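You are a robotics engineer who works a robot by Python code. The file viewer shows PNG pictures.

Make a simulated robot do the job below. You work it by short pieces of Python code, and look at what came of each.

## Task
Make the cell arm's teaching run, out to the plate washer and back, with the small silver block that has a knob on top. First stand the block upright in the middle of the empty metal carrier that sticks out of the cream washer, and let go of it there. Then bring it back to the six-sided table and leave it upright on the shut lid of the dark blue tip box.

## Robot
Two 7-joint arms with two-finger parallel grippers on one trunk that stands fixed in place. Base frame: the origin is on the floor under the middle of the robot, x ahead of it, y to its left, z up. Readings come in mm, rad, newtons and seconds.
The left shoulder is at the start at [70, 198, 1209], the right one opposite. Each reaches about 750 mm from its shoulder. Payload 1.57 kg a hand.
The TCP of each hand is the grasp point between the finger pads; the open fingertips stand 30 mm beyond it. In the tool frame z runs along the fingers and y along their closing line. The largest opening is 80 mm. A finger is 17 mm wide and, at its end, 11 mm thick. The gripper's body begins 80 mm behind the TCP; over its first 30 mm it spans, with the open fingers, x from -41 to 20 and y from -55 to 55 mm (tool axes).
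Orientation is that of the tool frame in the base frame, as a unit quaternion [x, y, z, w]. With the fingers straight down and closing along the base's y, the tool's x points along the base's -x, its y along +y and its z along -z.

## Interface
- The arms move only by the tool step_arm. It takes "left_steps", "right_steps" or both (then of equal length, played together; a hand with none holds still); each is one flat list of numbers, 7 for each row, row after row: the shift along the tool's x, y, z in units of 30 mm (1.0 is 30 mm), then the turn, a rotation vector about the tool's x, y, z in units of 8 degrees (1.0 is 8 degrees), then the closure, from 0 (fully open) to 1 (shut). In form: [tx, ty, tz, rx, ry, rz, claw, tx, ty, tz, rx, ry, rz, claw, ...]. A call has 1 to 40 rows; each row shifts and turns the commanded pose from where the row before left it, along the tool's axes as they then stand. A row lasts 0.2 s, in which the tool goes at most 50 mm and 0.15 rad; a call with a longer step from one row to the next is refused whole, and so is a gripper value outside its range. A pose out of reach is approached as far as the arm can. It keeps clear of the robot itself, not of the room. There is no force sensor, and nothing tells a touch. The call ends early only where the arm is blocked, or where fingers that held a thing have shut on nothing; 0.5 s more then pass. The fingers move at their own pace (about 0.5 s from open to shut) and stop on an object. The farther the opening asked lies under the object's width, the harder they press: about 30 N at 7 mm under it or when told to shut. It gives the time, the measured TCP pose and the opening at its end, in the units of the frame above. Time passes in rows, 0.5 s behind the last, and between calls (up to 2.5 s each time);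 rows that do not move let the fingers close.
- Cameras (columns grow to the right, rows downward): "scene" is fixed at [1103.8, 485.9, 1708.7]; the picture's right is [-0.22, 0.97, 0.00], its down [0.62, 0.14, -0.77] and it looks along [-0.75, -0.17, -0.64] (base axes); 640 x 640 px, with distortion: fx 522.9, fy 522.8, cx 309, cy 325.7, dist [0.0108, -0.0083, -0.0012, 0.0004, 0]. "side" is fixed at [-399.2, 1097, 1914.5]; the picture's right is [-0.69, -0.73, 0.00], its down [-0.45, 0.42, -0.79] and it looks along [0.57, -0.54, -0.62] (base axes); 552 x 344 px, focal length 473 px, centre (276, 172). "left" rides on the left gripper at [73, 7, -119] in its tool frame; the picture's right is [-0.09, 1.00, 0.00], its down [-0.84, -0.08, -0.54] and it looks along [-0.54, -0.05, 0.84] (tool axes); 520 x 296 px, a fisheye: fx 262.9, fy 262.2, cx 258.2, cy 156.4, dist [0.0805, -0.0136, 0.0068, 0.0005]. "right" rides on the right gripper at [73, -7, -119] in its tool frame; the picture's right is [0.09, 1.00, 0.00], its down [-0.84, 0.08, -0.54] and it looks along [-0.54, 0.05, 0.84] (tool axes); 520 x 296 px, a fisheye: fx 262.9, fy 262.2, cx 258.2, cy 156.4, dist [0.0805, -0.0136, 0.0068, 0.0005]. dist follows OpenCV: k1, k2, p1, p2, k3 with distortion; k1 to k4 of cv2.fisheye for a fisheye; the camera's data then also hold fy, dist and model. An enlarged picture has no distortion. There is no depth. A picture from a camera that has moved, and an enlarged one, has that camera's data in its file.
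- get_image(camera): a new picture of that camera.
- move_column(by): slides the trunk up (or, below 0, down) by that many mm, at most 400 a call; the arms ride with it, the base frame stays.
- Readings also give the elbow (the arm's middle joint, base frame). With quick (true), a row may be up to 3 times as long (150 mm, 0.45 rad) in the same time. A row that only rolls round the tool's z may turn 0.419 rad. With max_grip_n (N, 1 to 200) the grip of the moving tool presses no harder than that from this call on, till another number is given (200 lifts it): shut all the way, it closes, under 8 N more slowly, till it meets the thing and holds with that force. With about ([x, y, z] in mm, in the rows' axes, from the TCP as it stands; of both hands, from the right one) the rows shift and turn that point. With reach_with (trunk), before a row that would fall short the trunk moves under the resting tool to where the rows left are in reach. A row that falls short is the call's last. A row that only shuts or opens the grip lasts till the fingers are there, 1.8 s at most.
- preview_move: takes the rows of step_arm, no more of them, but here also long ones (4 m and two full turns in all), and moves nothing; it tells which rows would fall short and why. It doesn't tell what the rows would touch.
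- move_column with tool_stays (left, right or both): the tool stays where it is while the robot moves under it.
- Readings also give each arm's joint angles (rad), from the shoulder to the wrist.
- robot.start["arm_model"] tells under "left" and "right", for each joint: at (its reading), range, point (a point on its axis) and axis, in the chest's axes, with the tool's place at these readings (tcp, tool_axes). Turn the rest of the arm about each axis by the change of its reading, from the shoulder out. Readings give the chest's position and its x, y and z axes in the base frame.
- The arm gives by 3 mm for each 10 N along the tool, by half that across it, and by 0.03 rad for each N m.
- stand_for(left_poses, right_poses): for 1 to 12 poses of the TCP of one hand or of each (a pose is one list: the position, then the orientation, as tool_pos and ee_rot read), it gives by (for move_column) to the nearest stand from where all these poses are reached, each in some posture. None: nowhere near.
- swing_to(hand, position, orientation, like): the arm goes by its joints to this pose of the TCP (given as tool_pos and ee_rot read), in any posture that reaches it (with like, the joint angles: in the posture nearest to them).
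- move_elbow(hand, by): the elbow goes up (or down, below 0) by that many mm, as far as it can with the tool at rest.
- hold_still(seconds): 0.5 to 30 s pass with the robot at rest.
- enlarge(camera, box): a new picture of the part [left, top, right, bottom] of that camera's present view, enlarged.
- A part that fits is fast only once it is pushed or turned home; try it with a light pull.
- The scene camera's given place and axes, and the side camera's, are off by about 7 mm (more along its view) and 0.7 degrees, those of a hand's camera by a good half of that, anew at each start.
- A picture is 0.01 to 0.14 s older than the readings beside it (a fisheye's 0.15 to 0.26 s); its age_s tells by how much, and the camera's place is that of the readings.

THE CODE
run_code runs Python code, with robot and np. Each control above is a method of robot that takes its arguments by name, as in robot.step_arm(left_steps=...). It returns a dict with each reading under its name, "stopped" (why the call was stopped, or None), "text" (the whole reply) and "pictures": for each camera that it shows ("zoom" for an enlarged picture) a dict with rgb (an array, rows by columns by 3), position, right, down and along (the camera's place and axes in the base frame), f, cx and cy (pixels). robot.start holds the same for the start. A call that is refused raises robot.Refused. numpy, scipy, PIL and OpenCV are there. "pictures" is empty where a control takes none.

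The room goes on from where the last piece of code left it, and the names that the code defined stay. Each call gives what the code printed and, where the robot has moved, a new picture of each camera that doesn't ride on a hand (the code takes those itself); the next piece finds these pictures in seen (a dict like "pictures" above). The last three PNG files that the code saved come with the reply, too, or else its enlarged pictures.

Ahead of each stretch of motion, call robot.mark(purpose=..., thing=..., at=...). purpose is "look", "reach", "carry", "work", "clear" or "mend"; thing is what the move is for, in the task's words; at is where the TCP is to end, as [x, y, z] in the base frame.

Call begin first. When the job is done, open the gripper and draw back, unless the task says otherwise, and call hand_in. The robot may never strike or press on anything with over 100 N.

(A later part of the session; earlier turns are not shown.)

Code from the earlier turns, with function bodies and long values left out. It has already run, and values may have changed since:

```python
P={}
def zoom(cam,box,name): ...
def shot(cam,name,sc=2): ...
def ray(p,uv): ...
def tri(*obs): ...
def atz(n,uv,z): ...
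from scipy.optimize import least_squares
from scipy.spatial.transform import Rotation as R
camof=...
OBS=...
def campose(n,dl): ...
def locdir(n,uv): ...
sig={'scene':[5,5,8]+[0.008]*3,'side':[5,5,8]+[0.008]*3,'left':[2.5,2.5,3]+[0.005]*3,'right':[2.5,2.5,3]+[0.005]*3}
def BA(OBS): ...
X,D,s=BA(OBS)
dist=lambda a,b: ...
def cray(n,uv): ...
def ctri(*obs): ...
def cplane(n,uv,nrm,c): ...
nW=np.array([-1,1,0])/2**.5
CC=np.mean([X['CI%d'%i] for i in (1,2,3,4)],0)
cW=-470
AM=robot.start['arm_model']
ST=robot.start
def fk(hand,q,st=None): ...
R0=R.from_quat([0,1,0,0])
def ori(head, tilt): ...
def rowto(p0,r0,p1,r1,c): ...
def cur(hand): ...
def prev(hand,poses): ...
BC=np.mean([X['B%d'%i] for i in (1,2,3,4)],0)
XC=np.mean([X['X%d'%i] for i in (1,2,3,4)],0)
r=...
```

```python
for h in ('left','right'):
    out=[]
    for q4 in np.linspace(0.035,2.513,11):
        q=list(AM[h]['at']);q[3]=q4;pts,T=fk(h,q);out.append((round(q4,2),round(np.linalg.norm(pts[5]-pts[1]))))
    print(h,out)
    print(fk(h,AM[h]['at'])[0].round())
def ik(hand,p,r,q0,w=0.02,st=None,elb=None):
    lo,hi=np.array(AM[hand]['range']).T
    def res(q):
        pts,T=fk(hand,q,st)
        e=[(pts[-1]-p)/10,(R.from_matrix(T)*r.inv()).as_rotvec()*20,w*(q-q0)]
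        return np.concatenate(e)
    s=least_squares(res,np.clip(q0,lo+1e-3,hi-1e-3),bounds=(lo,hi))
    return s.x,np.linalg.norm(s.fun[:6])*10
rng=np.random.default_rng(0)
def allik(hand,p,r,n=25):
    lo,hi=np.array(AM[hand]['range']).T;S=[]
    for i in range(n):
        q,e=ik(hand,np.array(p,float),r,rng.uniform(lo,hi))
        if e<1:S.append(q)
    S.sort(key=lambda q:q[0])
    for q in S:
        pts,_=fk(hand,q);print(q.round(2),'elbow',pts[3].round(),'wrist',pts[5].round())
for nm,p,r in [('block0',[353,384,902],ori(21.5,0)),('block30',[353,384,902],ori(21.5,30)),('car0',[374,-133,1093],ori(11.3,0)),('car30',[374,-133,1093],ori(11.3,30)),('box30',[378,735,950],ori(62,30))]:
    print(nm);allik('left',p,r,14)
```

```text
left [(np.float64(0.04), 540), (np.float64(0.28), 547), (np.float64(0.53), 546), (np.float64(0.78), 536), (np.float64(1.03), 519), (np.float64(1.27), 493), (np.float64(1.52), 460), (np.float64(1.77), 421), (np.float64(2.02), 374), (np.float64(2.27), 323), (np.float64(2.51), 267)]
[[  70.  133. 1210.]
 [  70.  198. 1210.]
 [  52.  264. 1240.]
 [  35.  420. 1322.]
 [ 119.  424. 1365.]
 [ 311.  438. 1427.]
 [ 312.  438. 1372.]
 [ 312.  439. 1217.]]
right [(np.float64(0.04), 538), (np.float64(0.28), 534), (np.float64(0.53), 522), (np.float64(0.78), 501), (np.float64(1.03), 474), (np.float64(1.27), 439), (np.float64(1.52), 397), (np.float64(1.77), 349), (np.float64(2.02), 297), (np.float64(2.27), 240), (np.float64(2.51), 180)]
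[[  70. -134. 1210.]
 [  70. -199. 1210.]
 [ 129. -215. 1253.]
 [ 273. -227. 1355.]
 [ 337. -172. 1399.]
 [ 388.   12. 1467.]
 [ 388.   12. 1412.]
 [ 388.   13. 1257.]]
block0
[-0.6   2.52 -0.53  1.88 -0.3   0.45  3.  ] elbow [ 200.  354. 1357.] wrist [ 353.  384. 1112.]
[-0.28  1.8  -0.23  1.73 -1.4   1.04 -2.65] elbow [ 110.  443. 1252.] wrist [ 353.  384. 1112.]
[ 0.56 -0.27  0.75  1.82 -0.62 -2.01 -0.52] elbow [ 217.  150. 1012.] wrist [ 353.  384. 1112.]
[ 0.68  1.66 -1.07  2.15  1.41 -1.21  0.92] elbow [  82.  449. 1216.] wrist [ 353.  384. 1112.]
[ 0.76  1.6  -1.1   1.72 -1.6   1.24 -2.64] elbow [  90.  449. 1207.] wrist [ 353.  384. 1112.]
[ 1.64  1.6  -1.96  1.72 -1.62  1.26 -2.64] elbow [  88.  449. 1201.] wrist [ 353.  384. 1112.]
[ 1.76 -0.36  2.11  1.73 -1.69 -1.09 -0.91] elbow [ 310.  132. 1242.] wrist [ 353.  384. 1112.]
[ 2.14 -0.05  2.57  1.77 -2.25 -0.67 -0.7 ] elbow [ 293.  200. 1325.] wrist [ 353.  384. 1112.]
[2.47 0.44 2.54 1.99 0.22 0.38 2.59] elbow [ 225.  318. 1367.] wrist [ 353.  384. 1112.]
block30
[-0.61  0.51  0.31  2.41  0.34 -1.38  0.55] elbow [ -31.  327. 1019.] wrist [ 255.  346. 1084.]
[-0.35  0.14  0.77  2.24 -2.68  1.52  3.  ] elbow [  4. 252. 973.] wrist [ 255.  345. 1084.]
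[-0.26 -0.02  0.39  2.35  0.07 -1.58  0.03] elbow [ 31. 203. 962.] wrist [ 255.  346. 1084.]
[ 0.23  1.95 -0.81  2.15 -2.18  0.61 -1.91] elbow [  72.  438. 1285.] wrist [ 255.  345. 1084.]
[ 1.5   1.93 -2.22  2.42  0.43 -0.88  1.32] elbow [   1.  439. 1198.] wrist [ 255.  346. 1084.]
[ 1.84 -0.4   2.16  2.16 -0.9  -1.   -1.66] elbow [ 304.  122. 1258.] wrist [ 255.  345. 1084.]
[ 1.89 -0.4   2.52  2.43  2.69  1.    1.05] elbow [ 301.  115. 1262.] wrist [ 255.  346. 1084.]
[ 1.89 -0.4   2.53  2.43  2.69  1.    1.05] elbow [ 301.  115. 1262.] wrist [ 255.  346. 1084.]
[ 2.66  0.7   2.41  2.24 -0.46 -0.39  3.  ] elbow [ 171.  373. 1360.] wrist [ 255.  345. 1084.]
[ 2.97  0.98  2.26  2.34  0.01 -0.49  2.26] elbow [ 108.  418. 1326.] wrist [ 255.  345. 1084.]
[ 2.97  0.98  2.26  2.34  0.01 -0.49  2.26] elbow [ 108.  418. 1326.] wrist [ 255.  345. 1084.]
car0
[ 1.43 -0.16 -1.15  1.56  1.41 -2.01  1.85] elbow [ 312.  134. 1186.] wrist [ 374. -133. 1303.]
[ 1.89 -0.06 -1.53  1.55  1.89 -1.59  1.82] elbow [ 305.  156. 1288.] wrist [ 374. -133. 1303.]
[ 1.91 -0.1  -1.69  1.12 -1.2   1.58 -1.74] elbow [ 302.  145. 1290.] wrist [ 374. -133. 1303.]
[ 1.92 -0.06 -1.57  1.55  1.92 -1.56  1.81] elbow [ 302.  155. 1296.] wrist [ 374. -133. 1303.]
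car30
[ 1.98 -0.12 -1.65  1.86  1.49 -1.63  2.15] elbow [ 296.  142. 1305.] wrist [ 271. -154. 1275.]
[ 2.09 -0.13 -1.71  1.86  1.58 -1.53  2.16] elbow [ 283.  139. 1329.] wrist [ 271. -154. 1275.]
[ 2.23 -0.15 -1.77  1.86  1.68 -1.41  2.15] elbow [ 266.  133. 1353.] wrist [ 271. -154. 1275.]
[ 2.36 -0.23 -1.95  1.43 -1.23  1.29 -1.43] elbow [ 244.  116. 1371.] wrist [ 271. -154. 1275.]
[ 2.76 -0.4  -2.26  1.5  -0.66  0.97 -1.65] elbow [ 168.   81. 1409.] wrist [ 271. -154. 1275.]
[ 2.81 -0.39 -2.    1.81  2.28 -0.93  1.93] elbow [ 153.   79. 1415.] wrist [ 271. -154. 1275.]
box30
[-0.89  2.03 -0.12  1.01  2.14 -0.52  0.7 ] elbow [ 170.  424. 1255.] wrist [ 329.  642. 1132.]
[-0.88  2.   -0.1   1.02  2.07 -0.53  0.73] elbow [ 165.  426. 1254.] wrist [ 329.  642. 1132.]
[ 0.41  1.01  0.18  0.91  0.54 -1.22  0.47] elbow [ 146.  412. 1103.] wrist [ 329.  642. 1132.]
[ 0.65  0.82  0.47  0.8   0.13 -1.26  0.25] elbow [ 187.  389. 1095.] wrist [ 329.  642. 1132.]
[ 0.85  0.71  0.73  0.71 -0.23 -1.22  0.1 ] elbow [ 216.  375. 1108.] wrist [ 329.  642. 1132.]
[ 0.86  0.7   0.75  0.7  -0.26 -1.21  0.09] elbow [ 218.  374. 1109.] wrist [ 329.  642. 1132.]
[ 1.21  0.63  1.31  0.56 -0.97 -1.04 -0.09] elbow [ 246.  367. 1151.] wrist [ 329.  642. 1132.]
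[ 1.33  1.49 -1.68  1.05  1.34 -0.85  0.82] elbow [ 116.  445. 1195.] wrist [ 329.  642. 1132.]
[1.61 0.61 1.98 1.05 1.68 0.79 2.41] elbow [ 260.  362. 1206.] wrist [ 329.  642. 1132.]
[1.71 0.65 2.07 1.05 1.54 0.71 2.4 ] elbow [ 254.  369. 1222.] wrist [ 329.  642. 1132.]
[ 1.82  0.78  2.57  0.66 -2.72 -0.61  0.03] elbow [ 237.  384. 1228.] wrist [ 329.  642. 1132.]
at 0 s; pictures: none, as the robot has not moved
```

```python
from scipy.interpolate import CubicSpline, PchipInterpolator
from scipy.spatial.transform import Slerp
def bez(ctrl,n=400):
    c=np.array(ctrl,float);t=np.linspace(0,1,n)[:,None,None];a=np.repeat(c[None],n,0)
    while a.shape[1]>1:a=a[:,:-1]*(1-t)+a[:,1:]*t
    return a[:,0]
def timed(W,vmax=36,wmax=6.5,nmin=4,ease=0.3):
    # W: dense rows of x,y,z,heading,tilt -> eased list of poses
    d=np.maximum(np.linalg.norm(np.diff(W[:,:3],axis=0),axis=1)/vmax,np.linalg.norm(np.diff(W[:,3:],axis=0),axis=1)/wmax)
    s=np.r_[0,np.cumsum(d+1e-9)];n=max(nmin,int(np.ceil(s[-1]/(1-ease))))
    u=np.linspace(0,1,1001);v=np.clip(np.minimum(u,1-u)/ease,0,1);v=0.5-0.5*np.cos(np.pi*v);c=np.cumsum(v);c=(c-c[0])/(c[-1]-c[0])
    ss=np.interp(np.arange(1,n+1)/n,u,c)*s[-1]
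    Q=np.array([np.interp(ss,s,W[:,k]) for k in range(5)]).T
    return [(q[:3],ori(q[3],q[4])) for q in Q]
def rows_of(p,r,poses,c):
    rows=[]
    for i,(p1,r1) in enumerate(poses):
        rows+=rowto(p,r,p1,r1,c[i] if hasattr(c,'__len__') else c);p,r=np.array(p1,float),r1
    return [float(x) for x in rows]
TILT=30
def tcp_for(centre,zbase,head,tilt=TILT,tiph=10.5,cross=27):
    # finger axis crosses the block's upright centre line 'cross' mm over its base; tip centre 'tiph' over its base
    z=ori(head,tilt).apply([0,0,1]);x0=np.array([centre[0],centre[1],zbase+cross])
    tip=x0+z*(cross-tiph)/(-z[2]);return tip-30*z
G1=tcp_for(BC,867.5,-68.5);G2=tcp_for(CC,1058,-78.7);G3=tcp_for(XC,915.6,62);print(G1,G2,G3)
zt=lambda h:ori(h,TILT).apply([0,0,1])
Lp=[(G1-80*zt(-68.5),ori(-68.5,TILT)),(G1,ori(-68.5,TILT)),(G1+[10,-20,120],ori(-70,TILT)),(np.array([400,200,1110.]),ori(-73,TILT)),(np.array([390,0,1135.]),ori(-77,TILT)),(G2+[0,0,35],ori(-78.7,TILT)),(G2,ori(-78.7,TILT)),(G2-50*zt(-78.7),ori(-78.7,TILT)),(G2,ori(-78.7,TILT)),(G2+[0,10,40],ori(-78.7,TILT)),(np.array([450,100,1120.]),ori(-35,TILT)),(np.array([470,400,1070.]),ori(15,TILT)),(G3+[0,0,40],ori(62,TILT)),(G3,ori(62,TILT))]
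for Rp in [([500,60,1450],ori(20,55)),([480,50,1430],ori(15,45)),([520,70,1440],ori(20,60))]:
    Rq=[(np.array(Rp[0],float),Rp[1])]*len(Lp)
    r=robot.preview_move(left_steps=rows_of(*cur('left'),Lp,0),right_steps=rows_of(*cur('right'),Rq,0));print(r['text'])
    q,e=ik('right',Rq[0][0],Rq[0][1],np.array(AM['right']['at']));print(q.round(2),round(e,2),fk('right',q)[0][[3,5]].round())
q=np.array(AM['left']['at'])
for p,r in Lp:
    q,e=ik('left',p,r,q);pts=fk('left',q)[0];print(q.round(2),round(e,1),pts[3].round(),pts[5].round())
```

```text
[351.48  388.796 903.981] [ 372.71  -127.323 1094.481] [375.613 730.012 952.081]
every row is in reach
[ 2.47  0.14 -1.55  0.85 -1.39  1.38 -2.66] 0.0 [[ 227. -206. 1407.]
 [ 338.    1. 1570.]]
every row is in reach
[ 2.49  0.08 -1.59  0.76 -1.32  1.56 -2.63] 0.0 [[ 222. -190. 1410.]
 [ 337.   12. 1578.]]
every row is in reach
[ 2.43  0.16 -1.56  0.93 -1.47  1.26 -2.6 ] 0.0 [[ 234. -211. 1400.]
 [ 349.    8. 1545.]]
[ 0.65  1.94 -0.97  1.85  2.34 -1.1  -1.45] 0.0 [  41.  439. 1274.] [ 298.  524. 1155.]
[ 0.56  1.79 -1.02  1.89  2.2  -0.9  -1.37] 0.0 [  65.  447. 1244.] [ 313.  486. 1086.]
[ 0.68  1.94 -0.79  2.01  2.29 -1.16 -1.2 ] 0.0 [  40.  438. 1278.] [ 325.  467. 1206.]
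[ 1.03  1.44 -0.65  2.26  1.99 -1.43 -0.42] 0.0 [ 124.  443. 1203.] [ 369.  300. 1292.]
[ 1.35  0.74 -0.96  2.26  1.66 -1.51  0.16] 0.0 [ 269.  349. 1182.] [ 366.  102. 1317.]
[ 1.46  0.29 -1.16  2.05  1.46 -1.46  0.35] 0.0 [ 316.  246. 1193.] [ 352.  -24. 1311.]
[ 1.39  0.32 -1.23  2.09  1.38 -1.41  0.35] 0.0 [ 313.  253. 1175.] [ 352.  -24. 1276.]
[ 1.45  0.38 -1.11  2.13  1.51 -1.49  0.35] 0.0 [ 311.  267. 1193.] [ 347.    0. 1320.]
[ 1.39  0.32 -1.23  2.09  1.38 -1.41  0.35] 0.0 [ 313.  253. 1175.] [ 352.  -24. 1276.]
[ 1.46  0.33 -1.14  2.08  1.49 -1.48  0.34] 0.0 [ 314.  254. 1194.] [ 352.  -14. 1316.]
[ 1.34  1.   -1.03  2.35  1.38 -1.49  0.68] 0.0 [ 223.  396. 1188.] [ 364.  160. 1302.]
[ 1.24  1.63 -1.17  2.16  1.24 -1.25  0.85] 0.0 [  83.  449. 1217.] [ 369.  373. 1252.]
[ 1.1   1.56 -1.3   1.15  1.27 -0.99  0.81] 0.0 [  99.  448. 1203.] [ 326.  637. 1174.]
[ 1.03  1.52 -1.36  1.11  1.3  -0.88  0.84] 0.0 [ 107.  446. 1195.] [ 326.  637. 1134.]
at 0 s; pictures: scene, side
```

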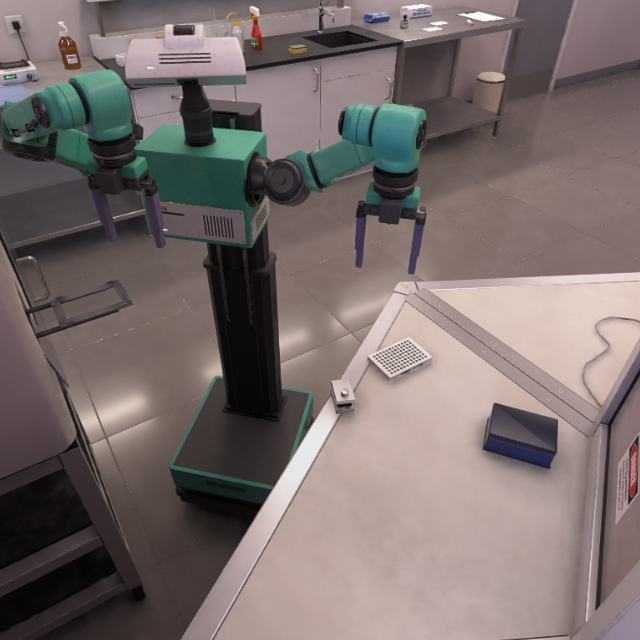

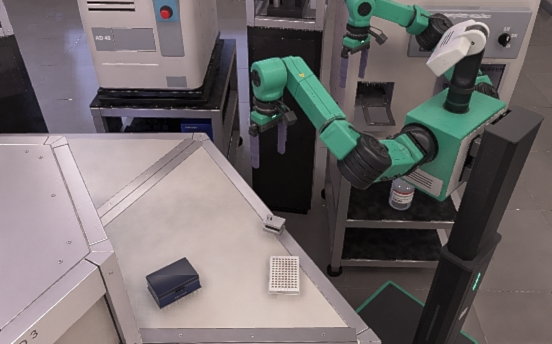

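```python
print('cabinet floor',cplane('s0',(310,214),[0,0,1],0),cplane('s0',(265,211),[0,0,1],0))
print('housing foot',[cplane('l0',uv,[0,0,1],867) for uv in [(491,63),(465,135),(418,215)]],cplane('r0',(482,205),[0,0,1],867))
r=robot.get_image(camera='scene');P['sc0']=r['pictures']['scene'];camof['sc0']='scene'
print([cplane('sc0',uv,[0,0,1],867) for uv in [(607,428),(595,610)]])
for z in (1000,1100,1200):print(z,[cplane('s0',uv,[0,0,1],z) for uv in [(113,250),(66,138)]])
print('plate',[cplane('sc0',uv,[0,0,1],881) for uv in [(368,355),(410,337),(432,357),(390,378)]])
```

```text
cabinet floor [ 924.7 -447.     0. ] [1125.6 -272.1    0. ]
housing foot [array([349.6, 938.7, 867. ]), array([526.9, 915.3, 867. ]), array([781.6, 850.5, 867. ])] [765.9 803.2 867. ]
[array([302. , 910.9, 867. ]), array([674.9, 825.3, 867. ])]
1000 [array([ 488.8,  829.1, 1000. ]), array([1067.,  693., 1000.])]
1100 [array([ 391.4,  858.8, 1100. ]), array([ 906.5,  737.5, 1100. ])]
1200 [array([ 294. ,  888.4, 1200. ]), array([ 745.9,  782. , 1200. ])]
plate [array([212.8, 417. , 881. ]), array([128.6, 505. , 881. ]), array([186.7, 559.1, 881. ]), array([274.4, 473.8, 881. ])]
at 0 s; pictures: none, as the robot has not moved
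```

```python
CMD={h:cur(h) for h in ('left','right')}
LOG={}
def go(hand,poses,c,**kw):
    global ST
    rows=rows_of(*CMD[hand],poses,c)
    pv=robot.preview_move(**{hand+'_steps':rows})['text']
    if 'every row is in reach' not in pv:
        print('PREVIEW',pv);raise RuntimeError('not in reach')
    r=robot.step_arm(**{hand+'_steps':rows},**kw)
    ST={**ST,**r};CMD[hand]=(np.array(poses[-1][0],float),poses[-1][1])
    p,q=cur(hand)
    print(len(poses),'rows; stopped',r['stopped'],'| pos',p,'err',(p-CMD[hand][0]).round(1),'rot err deg',np.degrees((q*CMD[hand][1].inv()).as_rotvec()).round(2),'| grip',ST[hand+'_grip_width'],'| elbow',ST[hand+'_elbow'],'| q',ST[hand+'_joint angles'],'chest',ST['chest position'])
    return r
def mark(purpose,thing,at):robot.mark(purpose=purpose,thing=thing,at=[float(x) for x in at])
BLK='small silver block with a knob on top'
mark('clear','way to the metal carrier of the washer',[500,60,1450])
go('right',timed(bez([list(CMD['right'][0])+[0,0],[500,60,1450,20,55]])),0)
PRE=G1-75*zt(-68.5)
mark('reach',BLK,G1)
go('left',timed(bez([list(CMD['left'][0])+[0,0],list(PRE-60*zt(-68.5))+[-55,24],list(PRE)+[-68.5,TILT]])),0)
shot('left','l1');LOG['l1']=cur('left');camof['l1']='left'
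```

```text
13 rows; stopped None | pos [ 498.2   60.2 1451.6] err [-1.8  0.2  1.6] rot err deg [-0.16 -0.08  0.04] | grip 79.9 | elbow [227.0, -209.5, 1406.0] | q [2.473, 0.154, -1.538, 0.86, -1.395, 1.389, -2.662] chest [1.9, 1.1, 1209.6]
17 rows; stopped None | pos [334.8 421.6 969.3] err [-2.9 -2.1  0.4] rot err deg [-0.03 -0.   -0.07] | grip 80.1 | elbow [24.3, 441.8, 1252.6] | q [0.988, 1.916, -1.225, 1.906, 2.213, -1.155, -1.367] chest [1.9, 1.4, 1210.1]
l1 {'position': array([ 296.3,  538.6, 1035.8]), 'right': array([0.956, 0.291, 0.046]), 'down': array([ 0.094, -0.45 ,  0.888]), 'along': array([ 0.279, -0.845, -0.457]), 'f': 262.9, 'cx': 258.2, 'cy': 156.4, 'fy': 262.2, 'dist': array([ 0.081, -0.014,  0.007,  0.001]), 'model': 'fisheye', 'age_s': 0.213} (296, 520, 3)
at 8 s; pictures: scene, side, l1.png
```

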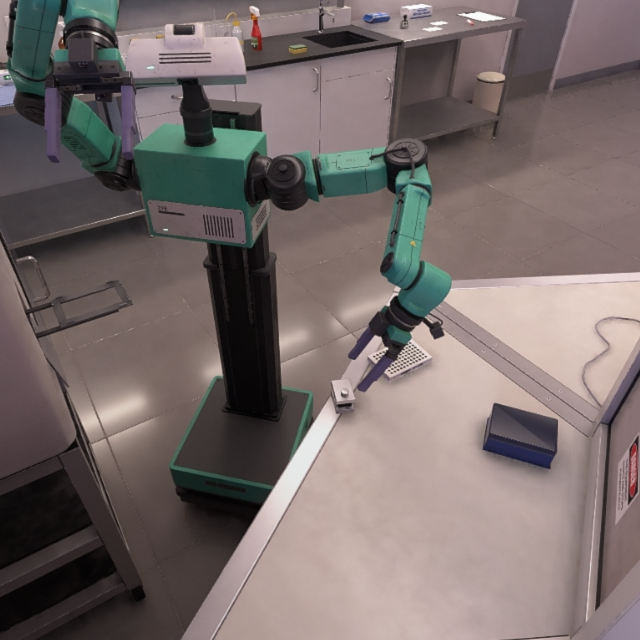

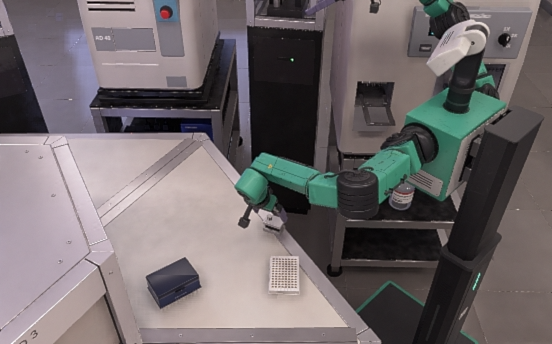

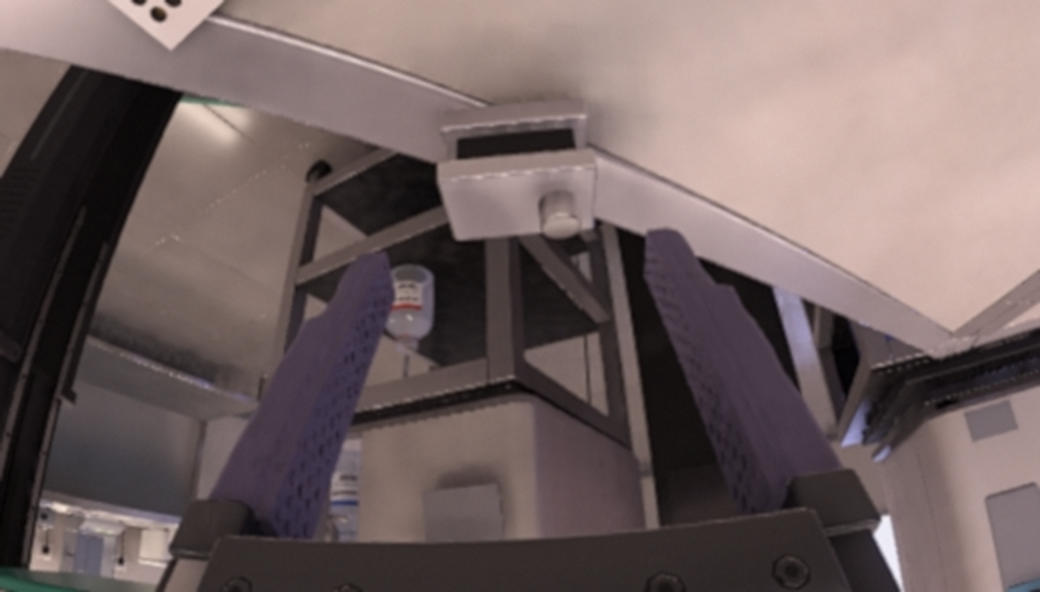

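```python
zoom('left',[208,35,308,135],'l1a');zoom('left',[165,40,355,200],'l1b');zoom('scene',[320,310,430,420],'s1a')
camof.update(l1a='left',l1b='left',s1a='scene')
print(fk('left',ST['left_joint angles'])[0][-1])
```

```text
l1a {'position': array([ 296.3,  538.6, 1035.8]), 'right': array([0.956, 0.291, 0.046]), 'down': array([ 0.094, -0.45 ,  0.888]), 'along': array([ 0.279, -0.845, -0.457]), 'f': 1257.5, 'cx': 261.0, 'cy': 622.4, 'age_s': 0.213} (520, 520, 3)
l1b {'position': array([ 296.3,  538.6, 1035.8]), 'right': array([0.956, 0.291, 0.046]), 'down': array([ 0.094, -0.45 ,  0.888]), 'along': array([ 0.279, -0.845, -0.457]), 'f': 658.4, 'cx': 254.6, 'cy': 362.6, 'age_s': 0.213} (520, 520, 3)
s1a {'position': array([1103.8,  485.9, 1708.7]), 'right': array([-0.222,  0.975,  0.   ]), 'down': array([ 0.624,  0.142, -0.769]), 'along': array([-0.749, -0.171, -0.64 ]), 'f': 3040.9, 'cx': -63.6, 'cy': 91.0, 'age_s': 0.089} (640, 640, 3)
[333.691 419.365 971.867]
at 8 s; pictures: l1a.png, l1b.png, s1a.png
```

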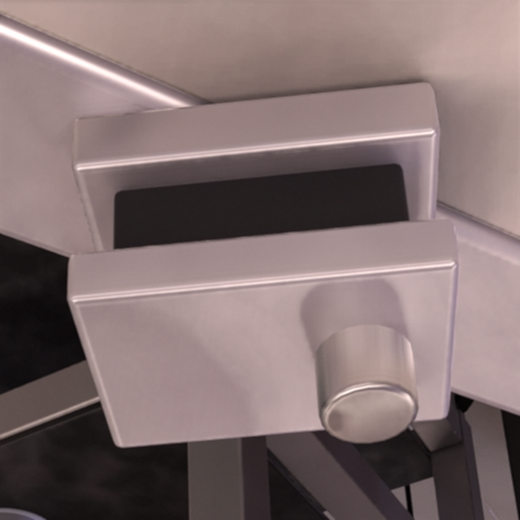

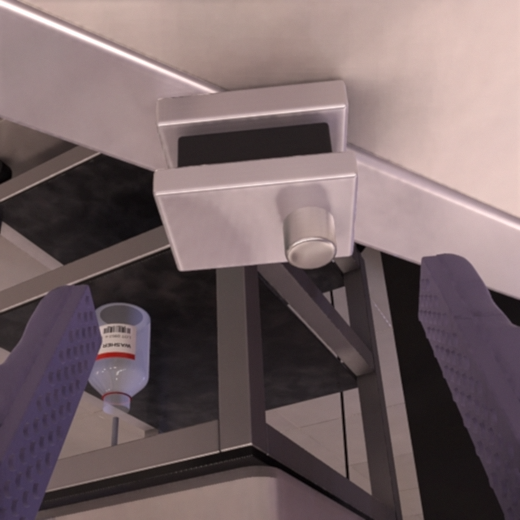

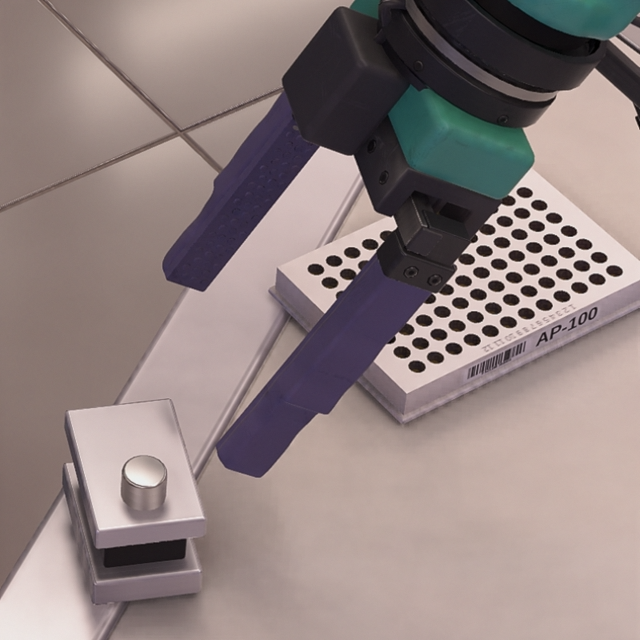

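```python
OBS['B1'].append(('l1a',(116,448)));OBS['B2'].append(('l1a',(68,301)));OBS['B3'].append(('l1a',(458,264)));OBS['B4'].append(('l1a',(448,419)));OBS['knob'].append(('l1a',(369,413)))
OBS['b2']=[('c',(302,216)),('g',(281,122)),('h',(272,190)),('l1a',(73,168))]
OBS['b3']=[('a',(349,373)),('c',(217,185)),('g',(385,319)),('l1a',(439,130))]
OBS['bb3']=[('a',(349,394)),('c',(218,199)),('l1a',(433,82))]
X,D,s=BA(OBS);print(s.cost,D)
for n in X:print(n,X[n].round(1))
for a,b in [('B1','B2'),('B2','B3'),('B3','B4'),('B4','B1'),('b2','b3'),('CI1','CI2'),('CI3','CI4')]:
    v=X[b]-X[a];print(a,b,dist(a,b),round(np.degrees(np.arctan2(v[1],v[0])),1))
BC=np.mean([X['B%d'%i] for i in (1,2,3,4)],0);print(BC)
def proj(n,Xw):
    p=P[n];o,Rm=campose(n,D[camof[n]]);q=np.linalg.solve(Rm,np.array(Xw)-o);return np.array([p['cx']+p['f']*q[0]/q[2],p['cy']+p['f']*q[1]/q[2]])
p,r=cur('left')
print('block top centre in tool',r.inv().apply(BC-p))
for t in [(6,-40,30),(-6,-40,30),(6,40,30),(-6,40,30)]:
    w=p+r.apply(t);print(t,proj('l1b',w).round(),proj('s1a',w).round())
for ob in [(('l1b',(89,286)),('s1a',(203,290))),(('l1b',(98,322)),('s1a',(166,279))),(('l1b',(419,290)),('s1a',(217,449)))]:
    w=ctri(*ob);print(r.inv().apply(w[0]-p),w[1])
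```

```text
18.361208957130852 {'scene': array([ 1.386,  0.139, 17.697, -0.003, -0.002, -0.002]), 'side': array([ 0.265,  2.683, -7.829, -0.003,  0.005,  0.001]), 'left': array([ 1.43 , -0.429, -1.162, -0.   ,  0.   ,  0.003]), 'right': array([ 1.842,  0.384,  2.682,  0.002,  0.001, -0.001])}
knob [366.3 391.9 916.6]
B1 [332.5 357.4 904.7]
B2 [318.2 393.6 905.1]
B3 [372.7 414.9 904.8]
B4 [387.2 379.1 904.7]
CO1 [ 289.7 -114.8 1058.6]
CO2 [ 358.   -46.  1058.1]
CI1 [ 312.5 -113.4 1058.6]
CI2 [ 356.5  -69.7 1058.4]
CI3 [ 433.6 -146.7 1057.9]
CI4 [ 389.5 -190.  1058. ]
CO3 [ 456.9 -144.8 1058.1]
X1 [328.8 683.9 915.3]
X2 [345.6 802.4 916.1]
X3 [426.1 789.9 915.9]
X4 [409.2 673.5 916.4]
b2 [318.2 393.4 877. ]
b3 [372.8 415.1 877.2]
bb3 [372.7 415.7 866.9]
B1 B2 39.0 111.7
B2 B3 58.6 21.3
B3 B4 38.7 -67.9
B4 B1 58.8 -158.4
b2 b3 58.8 21.7
CI1 CI2 62.0 44.8
CI3 CI4 61.8 -135.6
[352.66  386.263 904.841]
block top centre in tool [-1.868  3.725 75.533]
(6, -40, 30) [ 86. 281.] [196. 298.]
(-6, -40, 30) [ 97. 322.] [168. 289.]
(6, 40, 30) [407. 252.] [246. 461.]
(-6, 40, 30) [406. 296.] [217. 452.]
[  6.045 -38.703  25.39 ] [0.7, 0.7]
[ -6.844 -40.96   28.799] [2.0, 2.0]
[-5.62  41.707 28.998] [2.0, 2.0]
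at 8 s; pictures: none, as the robot has not moved
```

```python
p,r=CMD['left']
G1c=p+r.apply([2.5,2.7,74.5])
mark('reach',BLK,G1c)
ps=timed(bez([list(p)+[-68.5,TILT],list(p+r.apply([2.5,2.7,25]))+[-68.5,TILT],list(G1c)+[-68.5,TILT]]),vmax=16)
go('left',ps+[ps[-1]],[0]*len(ps)+[1])
shot('left','l2');LOG['l2']=cur('left');zoom('left',[165,60,355,230],'l2b');zoom('scene',[305,330,415,440],'s2a');camof.update(l2='left',l2b='left',s2a='scene')
```

```text
8 rows; stopped None | pos [352.1 390.  902.3] err [-1.  -2.  -0.9] rot err deg [-0.12  0.06 -0.09] | grip 59.6 | elbow [52.2, 445.5, 1231.8] | q [0.902, 1.777, -1.312, 1.911, 2.122, -0.949, -1.328] chest [1.9, 1.4, 1210.1]
l2 {'position': array([312.1, 506.4, 968.9]), 'right': array([0.956, 0.291, 0.043]), 'down': array([ 0.096, -0.448,  0.889]), 'along': array([ 0.278, -0.846, -0.456]), 'f': 262.9, 'cx': 258.2, 'cy': 156.4, 'fy': 262.2, 'dist': array([ 0.081, -0.014,  0.007,  0.001]), 'model': 'fisheye', 'age_s': 0.221} (296, 520, 3)
l2b {'position': array([312.1, 506.4, 968.9]), 'right': array([0.956, 0.291, 0.043]), 'down': array([ 0.096, -0.448,  0.889]), 'along': array([ 0.278, -0.846, -0.456]), 'f': 670.3, 'cx': 254.5, 'cy': 292.7, 'age_s': 0.221} (520, 520, 3)
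s2a {'position': array([1103.8,  485.9, 1708.7]), 'right': array([-0.222,  0.975,  0.   ]), 'down': array([ 0.624,  0.142, -0.769]), 'along': array([-0.749, -0.171, -0.64 ]), 'f': 3040.9, 'cx': 23.4, 'cy': -25.3, 'age_s': 0.097} (640, 640, 3)
at 11 s; pictures: scene, side, l2.png, l2b.png, s2a.png
```

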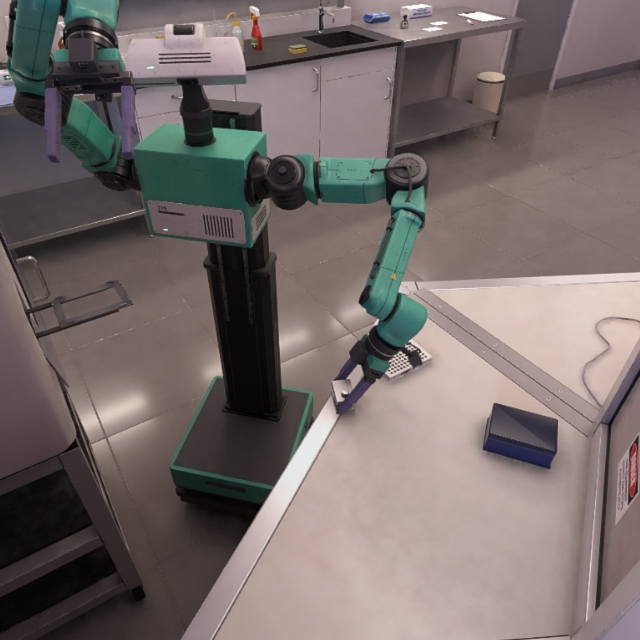

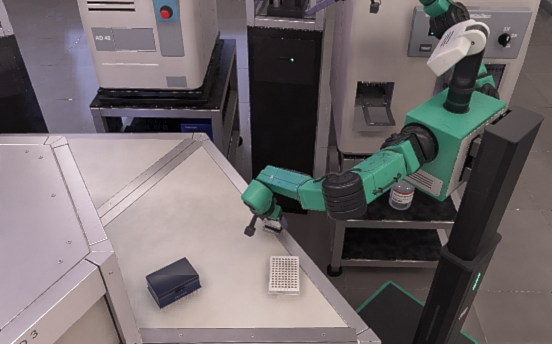

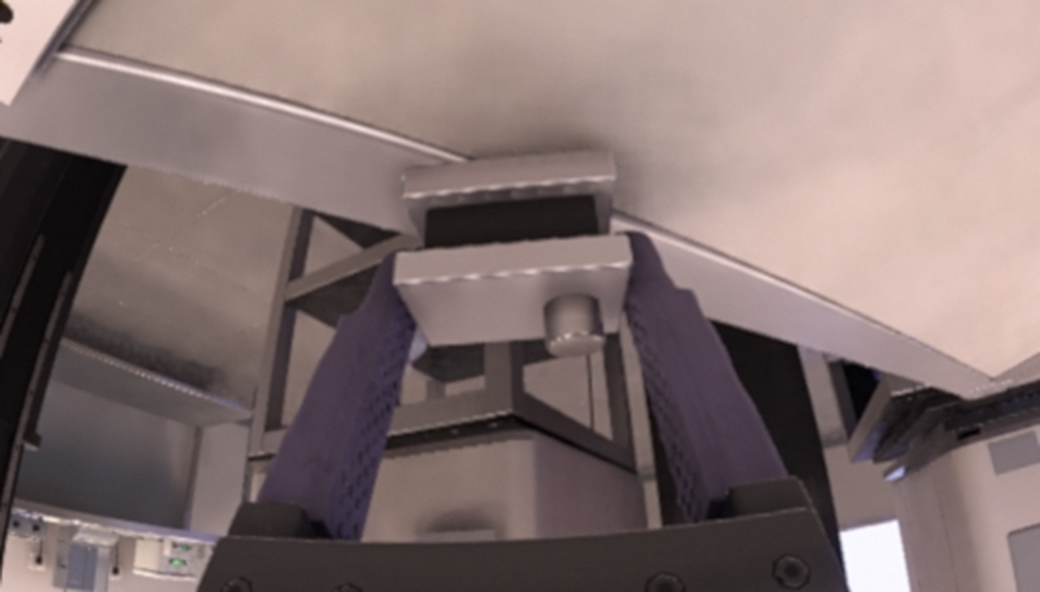

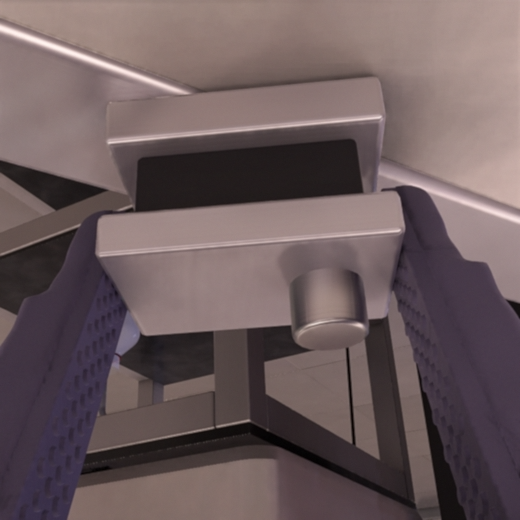

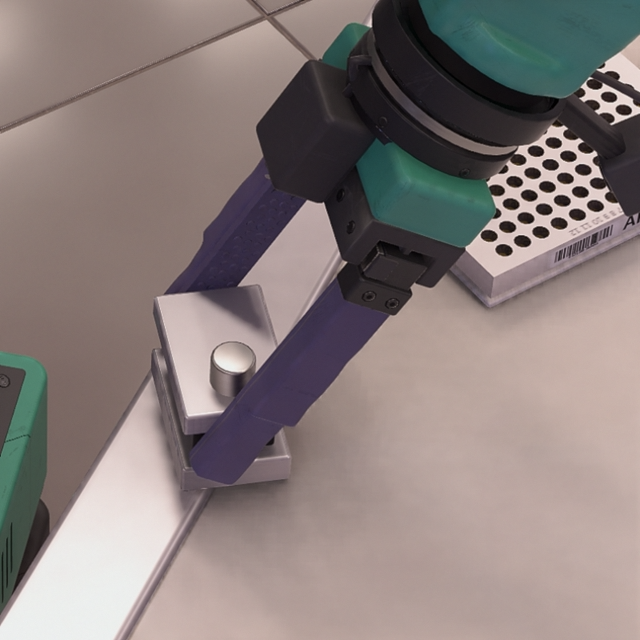

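```python
CC=np.mean([X['CI%d'%i] for i in (1,2,3,4)],0)
off=R.from_euler('z',-10.2,degrees=True).apply(np.array([0,0,0.])+(G1c-[1.5,1.5,0]-np.r_[BC[:2],867.5]))
G2c=np.r_[CC[:2],1058.2]+off+[1.5,1.5,0];print(off,G2c)
HOV=G2c+[0,0,25]
W=bez([list(G1c)+[-68.5,TILT],list(G1c+[0,0,150])+[-68.5,TILT],[390,220,1170,-73,TILT],list(HOV+[0,40,45])+[-78.7,TILT],list(HOV)+[-78.7,TILT]])
print(W[::40].round())
mark('carry',BLK,G2c)
go('left',timed(W),1)
shot('left','l3');LOG['l3']=cur('left');zoom('left',[130,0,390,230],'l3b');zoom('scene',[40,255,145,345],'s3a');camof.update(l3='left',l3b='left',s3a='scene')
```

```text
[-0.28   4.388 35.664] [ 374.27  -124.03  1093.864]
[[ 353.  392.  903.  -68.   30.]
 [ 355.  382.  961.  -69.   30.]
 [ 359.  352. 1013.  -69.   30.]
 [ 365.  306. 1057.  -71.   30.]
 [ 370.  246. 1093.  -72.   30.]
 [ 374.  175. 1120.  -73.   30.]
 [ 376.  100. 1137.  -75.   30.]
 [ 377.   25. 1144.  -76.   30.]
 [ 376.  -42. 1143.  -78.   30.]
 [ 375.  -95. 1134.  -78.   30.]]
26 rows; stopped None | pos [ 372.1 -125.3 1118.9] err [-2.2 -1.3  0. ] rot err deg [-0.25  0.09  0.1 ] | grip 59.6 | elbow [316.3, 250.0, 1189.2] | q [1.443, 0.314, -1.178, 2.084, 1.447, -1.445, 0.363] chest [2.9, 0.7, 1207.4]
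l3 {'position': array([ 353.8,   -3.7, 1183.9]), 'right': array([0.992, 0.118, 0.044]), 'down': array([ 0.015, -0.458,  0.889]), 'along': array([ 0.125, -0.881, -0.456]), 'f': 262.9, 'cx': 258.2, 'cy': 156.4, 'fy': 262.2, 'dist': array([ 0.081, -0.014,  0.007,  0.001]), 'model': 'fisheye', 'age_s': 0.235} (296, 520, 3)
l3b {'position': array([ 353.8,   -3.7, 1183.9]), 'right': array([0.992, 0.118, 0.044]), 'down': array([ 0.015, -0.458,  0.889]), 'along': array([ 0.125, -0.881, -0.456]), 'f': 442.6, 'cx': 255.7, 'cy': 349.0, 'age_s': 0.235} (520, 520, 3)
s3a {'position': array([1103.8,  485.9, 1708.7]), 'right': array([-0.222,  0.975,  0.   ]), 'down': array([ 0.624,  0.142, -0.769]), 'along': array([-0.749, -0.171, -0.64 ]), 'f': 3195.8, 'cx': 1641.2, 'cy': 476.1, 'age_s': 0.043} (640, 640, 3)
at 17 s; pictures: scene, side, l3.png, l3b.png, s3a.png
```

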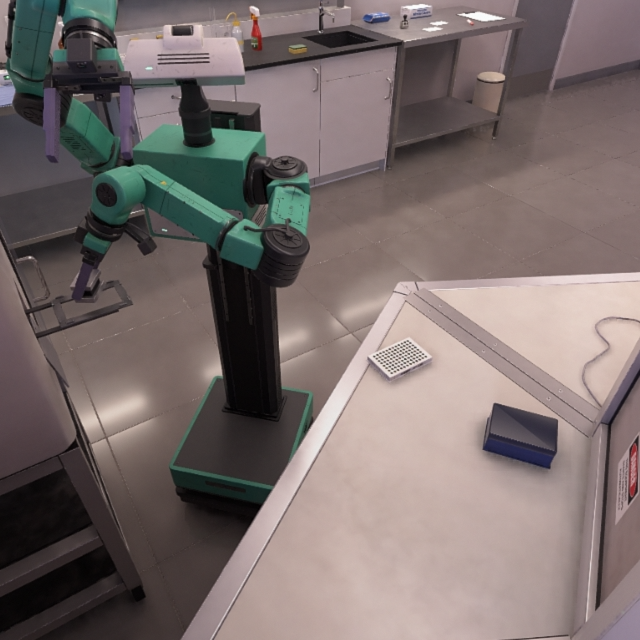

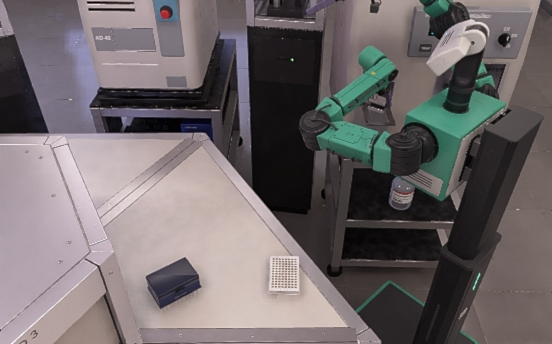

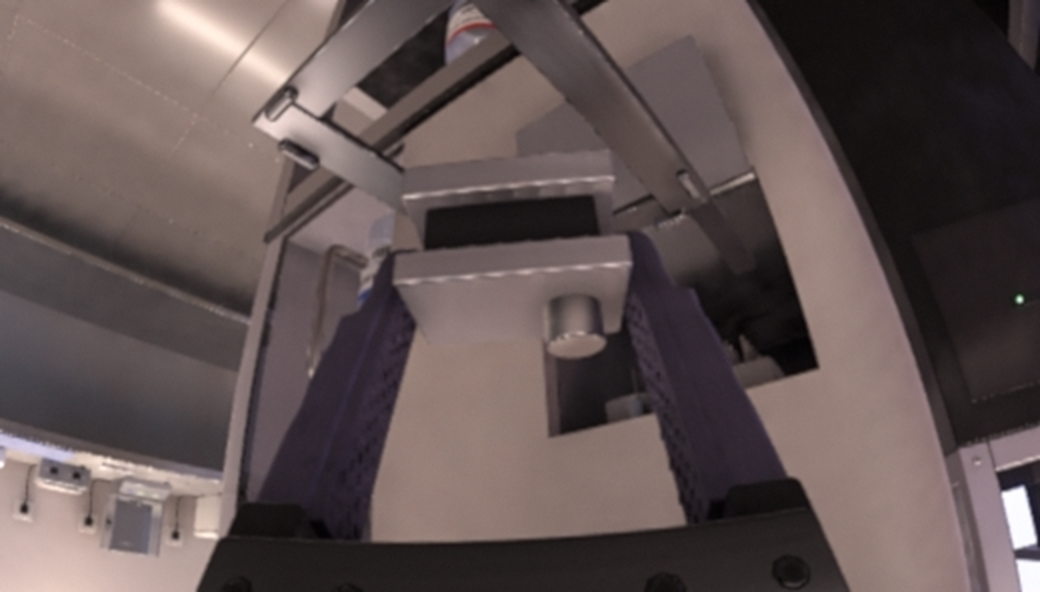

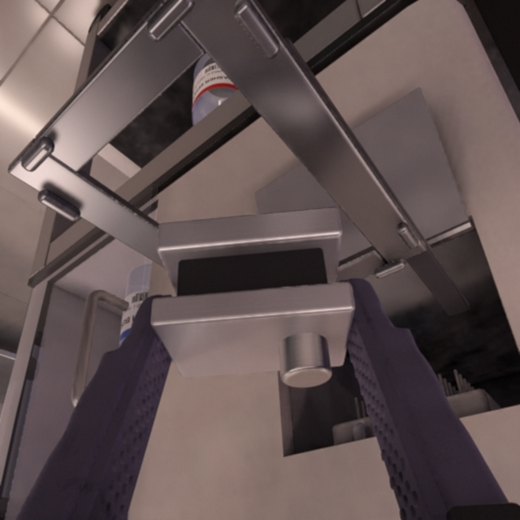

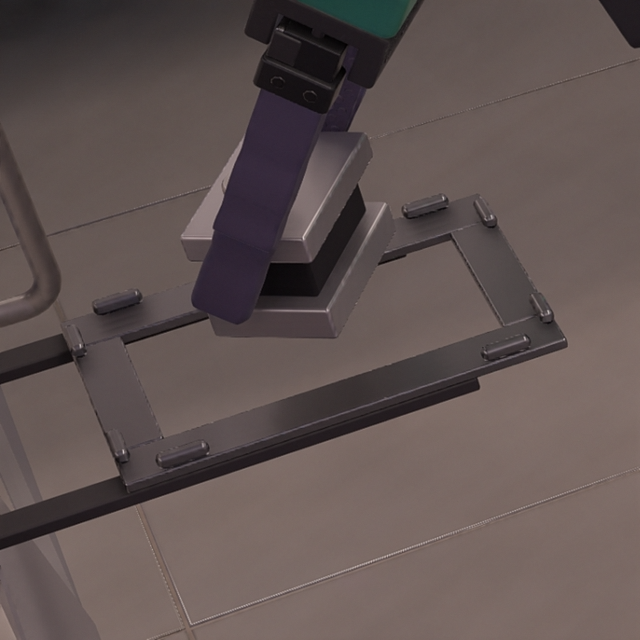

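```python
zoom('left',[115,0,265,110],'l3c');zoom('left',[270,40,420,230],'l3d');zoom('left',[190,65,325,185],'l3e')
```

```text
l3c {'position': array([ 353.8,   -3.7, 1183.9]), 'right': array([0.992, 0.118, 0.044]), 'down': array([ 0.015, -0.458,  0.889]), 'along': array([ 0.125, -0.881, -0.456]), 'f': 757.7, 'cx': 498.2, 'cy': 600.5, 'age_s': 0.235} (520, 520, 3)
l3d {'position': array([ 353.8,   -3.7, 1183.9]), 'right': array([0.992, 0.118, 0.044]), 'down': array([ 0.015, -0.458,  0.889]), 'along': array([ 0.125, -0.881, -0.456]), 'f': 617.6, 'cx': 21.9, 'cy': 322.9, 'age_s': 0.235} (520, 520, 3)
l3e {'position': array([ 353.8,   -3.7, 1183.9]), 'right': array([0.992, 0.118, 0.044]), 'down': array([ 0.015, -0.458,  0.889]), 'along': array([ 0.125, -0.881, -0.456]), 'f': 964.0, 'cx': 262.7, 'cy': 382.7, 'age_s': 0.235} (520, 520, 3)
at 17 s; pictures: l3c.png, l3d.png, l3e.png
```

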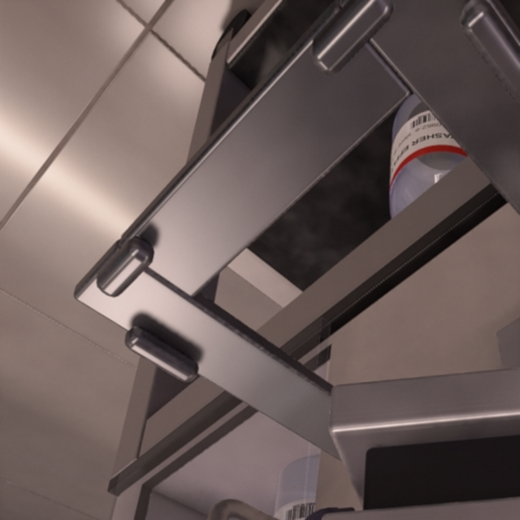

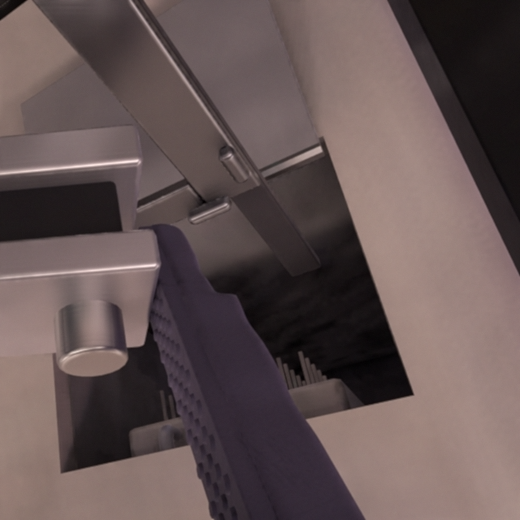

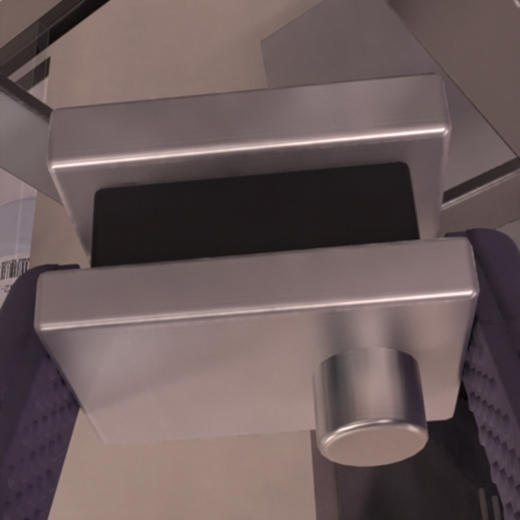

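```python
for n in ('l3','l3b','l3c','l3d','l3e'):camof[n]='L3'
camof['s3a']='scene'
cams=['scene','side','left','right','L3'];sig['L3']=[3,3,3]+[0.007]*3
def BA(OBS):
    names=list(OBS);nc=6*len(cams)
    x0=np.concatenate([np.zeros(nc)]+[tri(*OBS[n])[0] for n in names])
    L={n:[(pn,locdir(pn,uv)) for pn,uv in OBS[n]] for n in names}
    def res(x):
        r=[x[6*i:6*i+6]/sig[c] for i,c in enumerate(cams)]
        for j,n in enumerate(names):
            Xx=x[nc+3*j:nc+3+3*j]
            for pn,d in L[n]:
                i=cams.index(camof[pn]);o,Rm=campose(pn,x[6*i:6*i+6])
                q=np.linalg.solve(Rm,Xx-o);q/=np.linalg.norm(q)
                s=max((1.0 if P[pn].get('model') else 1.5)/P[pn]['f'],0.0005)
                r.append((q-d/np.linalg.norm(d))/s)
        return np.concatenate(r)
    s=least_squares(res,x0,loss='soft_l1',x_scale='jac')
    return {n:s.x[nc+3*j:nc+3+3*j] for j,n in enumerate(names)},{c:s.x[6*i:6*i+6] for i,c in enumerate(cams)},s
O2={k:list(v) for k,v in OBS.items()}
O2['CO1'].append(('l3c',(75,297)));O2['CI1'].append(('l3c',(191,297)));O2['CI2'].append(('l3c',(410,93)));O2['CI3'].append(('l3d',(190,184)));O2['CO3'].append(('l3d',(260,184)))
O2['H2']=[('l3e',(35,329)),('s3a',(367,134))]
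O2['H3']=[('l3e',(477,292)),('s3a',(303,240))]
O2['H4']=[('l3e',(453,418)),('s3a',(181,237))]
O2['h2']=[('l3e',(48,166)),('s3a',(388,203))]
O2['h3']=[('l3e',(449,129)),('s3a',(328,310))]
O2['hb2']=[('l3e',(51,109)),('s3a',(394,230))]
O2['hb3']=[('l3e',(441,72)),('s3a',(335,338))]
X,D,s=BA(O2);print(s.cost,D)
CC=np.mean([X['CI%d'%i] for i in (1,2,3,4)],0);print(CC)
ua=(X['CI3']+X['CI4']-X['CI1']-X['CI2']);ua/=np.linalg.norm(ua);va=(X['CI2']+X['CI3']-X['CI1']-X['CI4']);va-=ua*(ua@va);va/=np.linalg.norm(va);FC=np.array([ua,va,np.cross(ua,va)]);print(FC)
for n in X:
    if n[0] in 'CHh':print(n,X[n].round(1),(FC@(X[n]-CC)).round(1))
print('mid',FC@((X['H2']+X['H4'])/2-CC),dist('H2','H3'),dist('H3','H4'),dist('H2','H4'),dist('hb2','hb3'))
```

```text
22.48898217045237 {'scene': array([ 1.155, -1.36 , 16.096, -0.004, -0.002, -0.002]), 'side': array([ -0.013,   2.872, -10.068,  -0.003,   0.006,   0.002]), 'left': array([ 0.822, -0.784, -1.141,  0.   ,  0.001,  0.004]), 'right': array([ 0.354, -0.084,  2.268,  0.002,  0.001, -0.   ]), 'L3': array([ 2.491, -1.701, -3.071, -0.005, -0.001, -0.003])}
[ 372.387 -131.717 1057.325]
[[ 0.707 -0.707 -0.004]
 [ 0.707  0.707 -0.002]
 [ 0.004 -0.001  1.   ]]
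CO1 [ 289.1 -116.7 1057.6] [-69.5 -48.2  -0.1]
CO2 [ 357.4  -47.6 1057.4] [-70.1  48.9  -0. ]
CI1 [ 312.  -115.  1057.6] [-54.5 -30.8  -0. ]
CI2 [ 355.6  -71.3 1057.5] [-54.6  30.8   0. ]
CI3 [ 433.1 -148.6 1057. ] [54.9 31.  -0. ]
CI4 [ 388.9 -192.  1057.2] [ 54.3 -31.    0. ]
CO3 [ 456.3 -146.9 1057.1] [70.  48.6  0.1]
H2 [ 341.7 -112.7 1118.9] [-35.4  -8.4  61.4]
H3 [ 398.7 -101.8 1118.1] [-2.8 39.7 60.8]
H4 [ 406.6 -138.8 1118.8] [29.  19.  61.6]
h2 [ 341.7 -112.8 1091.5] [-35.2  -8.3  34. ]
h3 [ 398.4 -101.4 1091. ] [-3.1 39.8 33.7]
hb2 [ 341.4 -113.7 1079.9] [-34.7  -9.2  22.4]
hb3 [ 398.8 -101.8 1079.8] [-2.5 39.8 22.5]
mid [-3.22   5.349 61.501] 58.1 37.9 70.0 58.6
at 17 s; pictures: none, as the robot has not moved
```

```python
p,r=CMD['left']
dxy=3.1*FC[0]-5.0*FC[1];dxy[2]=0
T1=p+dxy+[0,0,-19.5]
mark('carry',BLK,T1+[0,0,-3.5])
go('left',timed(bez([list(p)+[-78.7,TILT],list(p+dxy+[0,0,-8])+[-78.6,TILT],list(T1)+[-78.6,TILT]]),vmax=7),1)
LOG['l4']=cur('left');zoom('left',[110,0,400,230],'l4b');zoom('left',[180,50,345,185],'l4e');zoom('scene',[45,262,140,345],'s4a')
```

```text
5 rows; stopped None | pos [ 371.9 -133.3 1099.2] err [-1.  -3.5 -0.2] rot err deg [-0.27  0.24 -0.04] | grip 59.6 | elbow [315.4, 247.2, 1180.5] | q [1.41, 0.305, -1.225, 2.086, 1.391, -1.412, 0.367] chest [3.0, 0.7, 1207.5]
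l4b {'position': array([ 353.7,   -9.5, 1164.8]), 'right': array([0.992, 0.117, 0.043]), 'down': array([ 0.015, -0.457,  0.889]), 'along': array([ 0.124, -0.882, -0.455]), 'f': 389.2, 'cx': 266.7, 'cy': 340.0, 'age_s': 0.231} (520, 520, 3)
l4e {'position': array([ 353.7,   -9.5, 1164.8]), 'right': array([0.992, 0.117, 0.043]), 'down': array([ 0.015, -0.457,  0.889]), 'along': array([ 0.124, -0.882, -0.455]), 'f': 771.9, 'cx': 245.6, 'cy': 385.0, 'age_s': 0.231} (520, 520, 3)
s4a {'position': array([1103.8,  485.9, 1708.7]), 'right': array([-0.222,  0.975,  0.   ]), 'down': array([ 0.624,  0.142, -0.769]), 'along': array([-0.749, -0.171, -0.64 ]), 'f': 3530.3, 'cx': 1779.7, 'cy': 468.8, 'age_s': 0.106} (640, 640, 3)
at 18 s; pictures: scene, side, l4b.png, l4e.png, s4a.png
```

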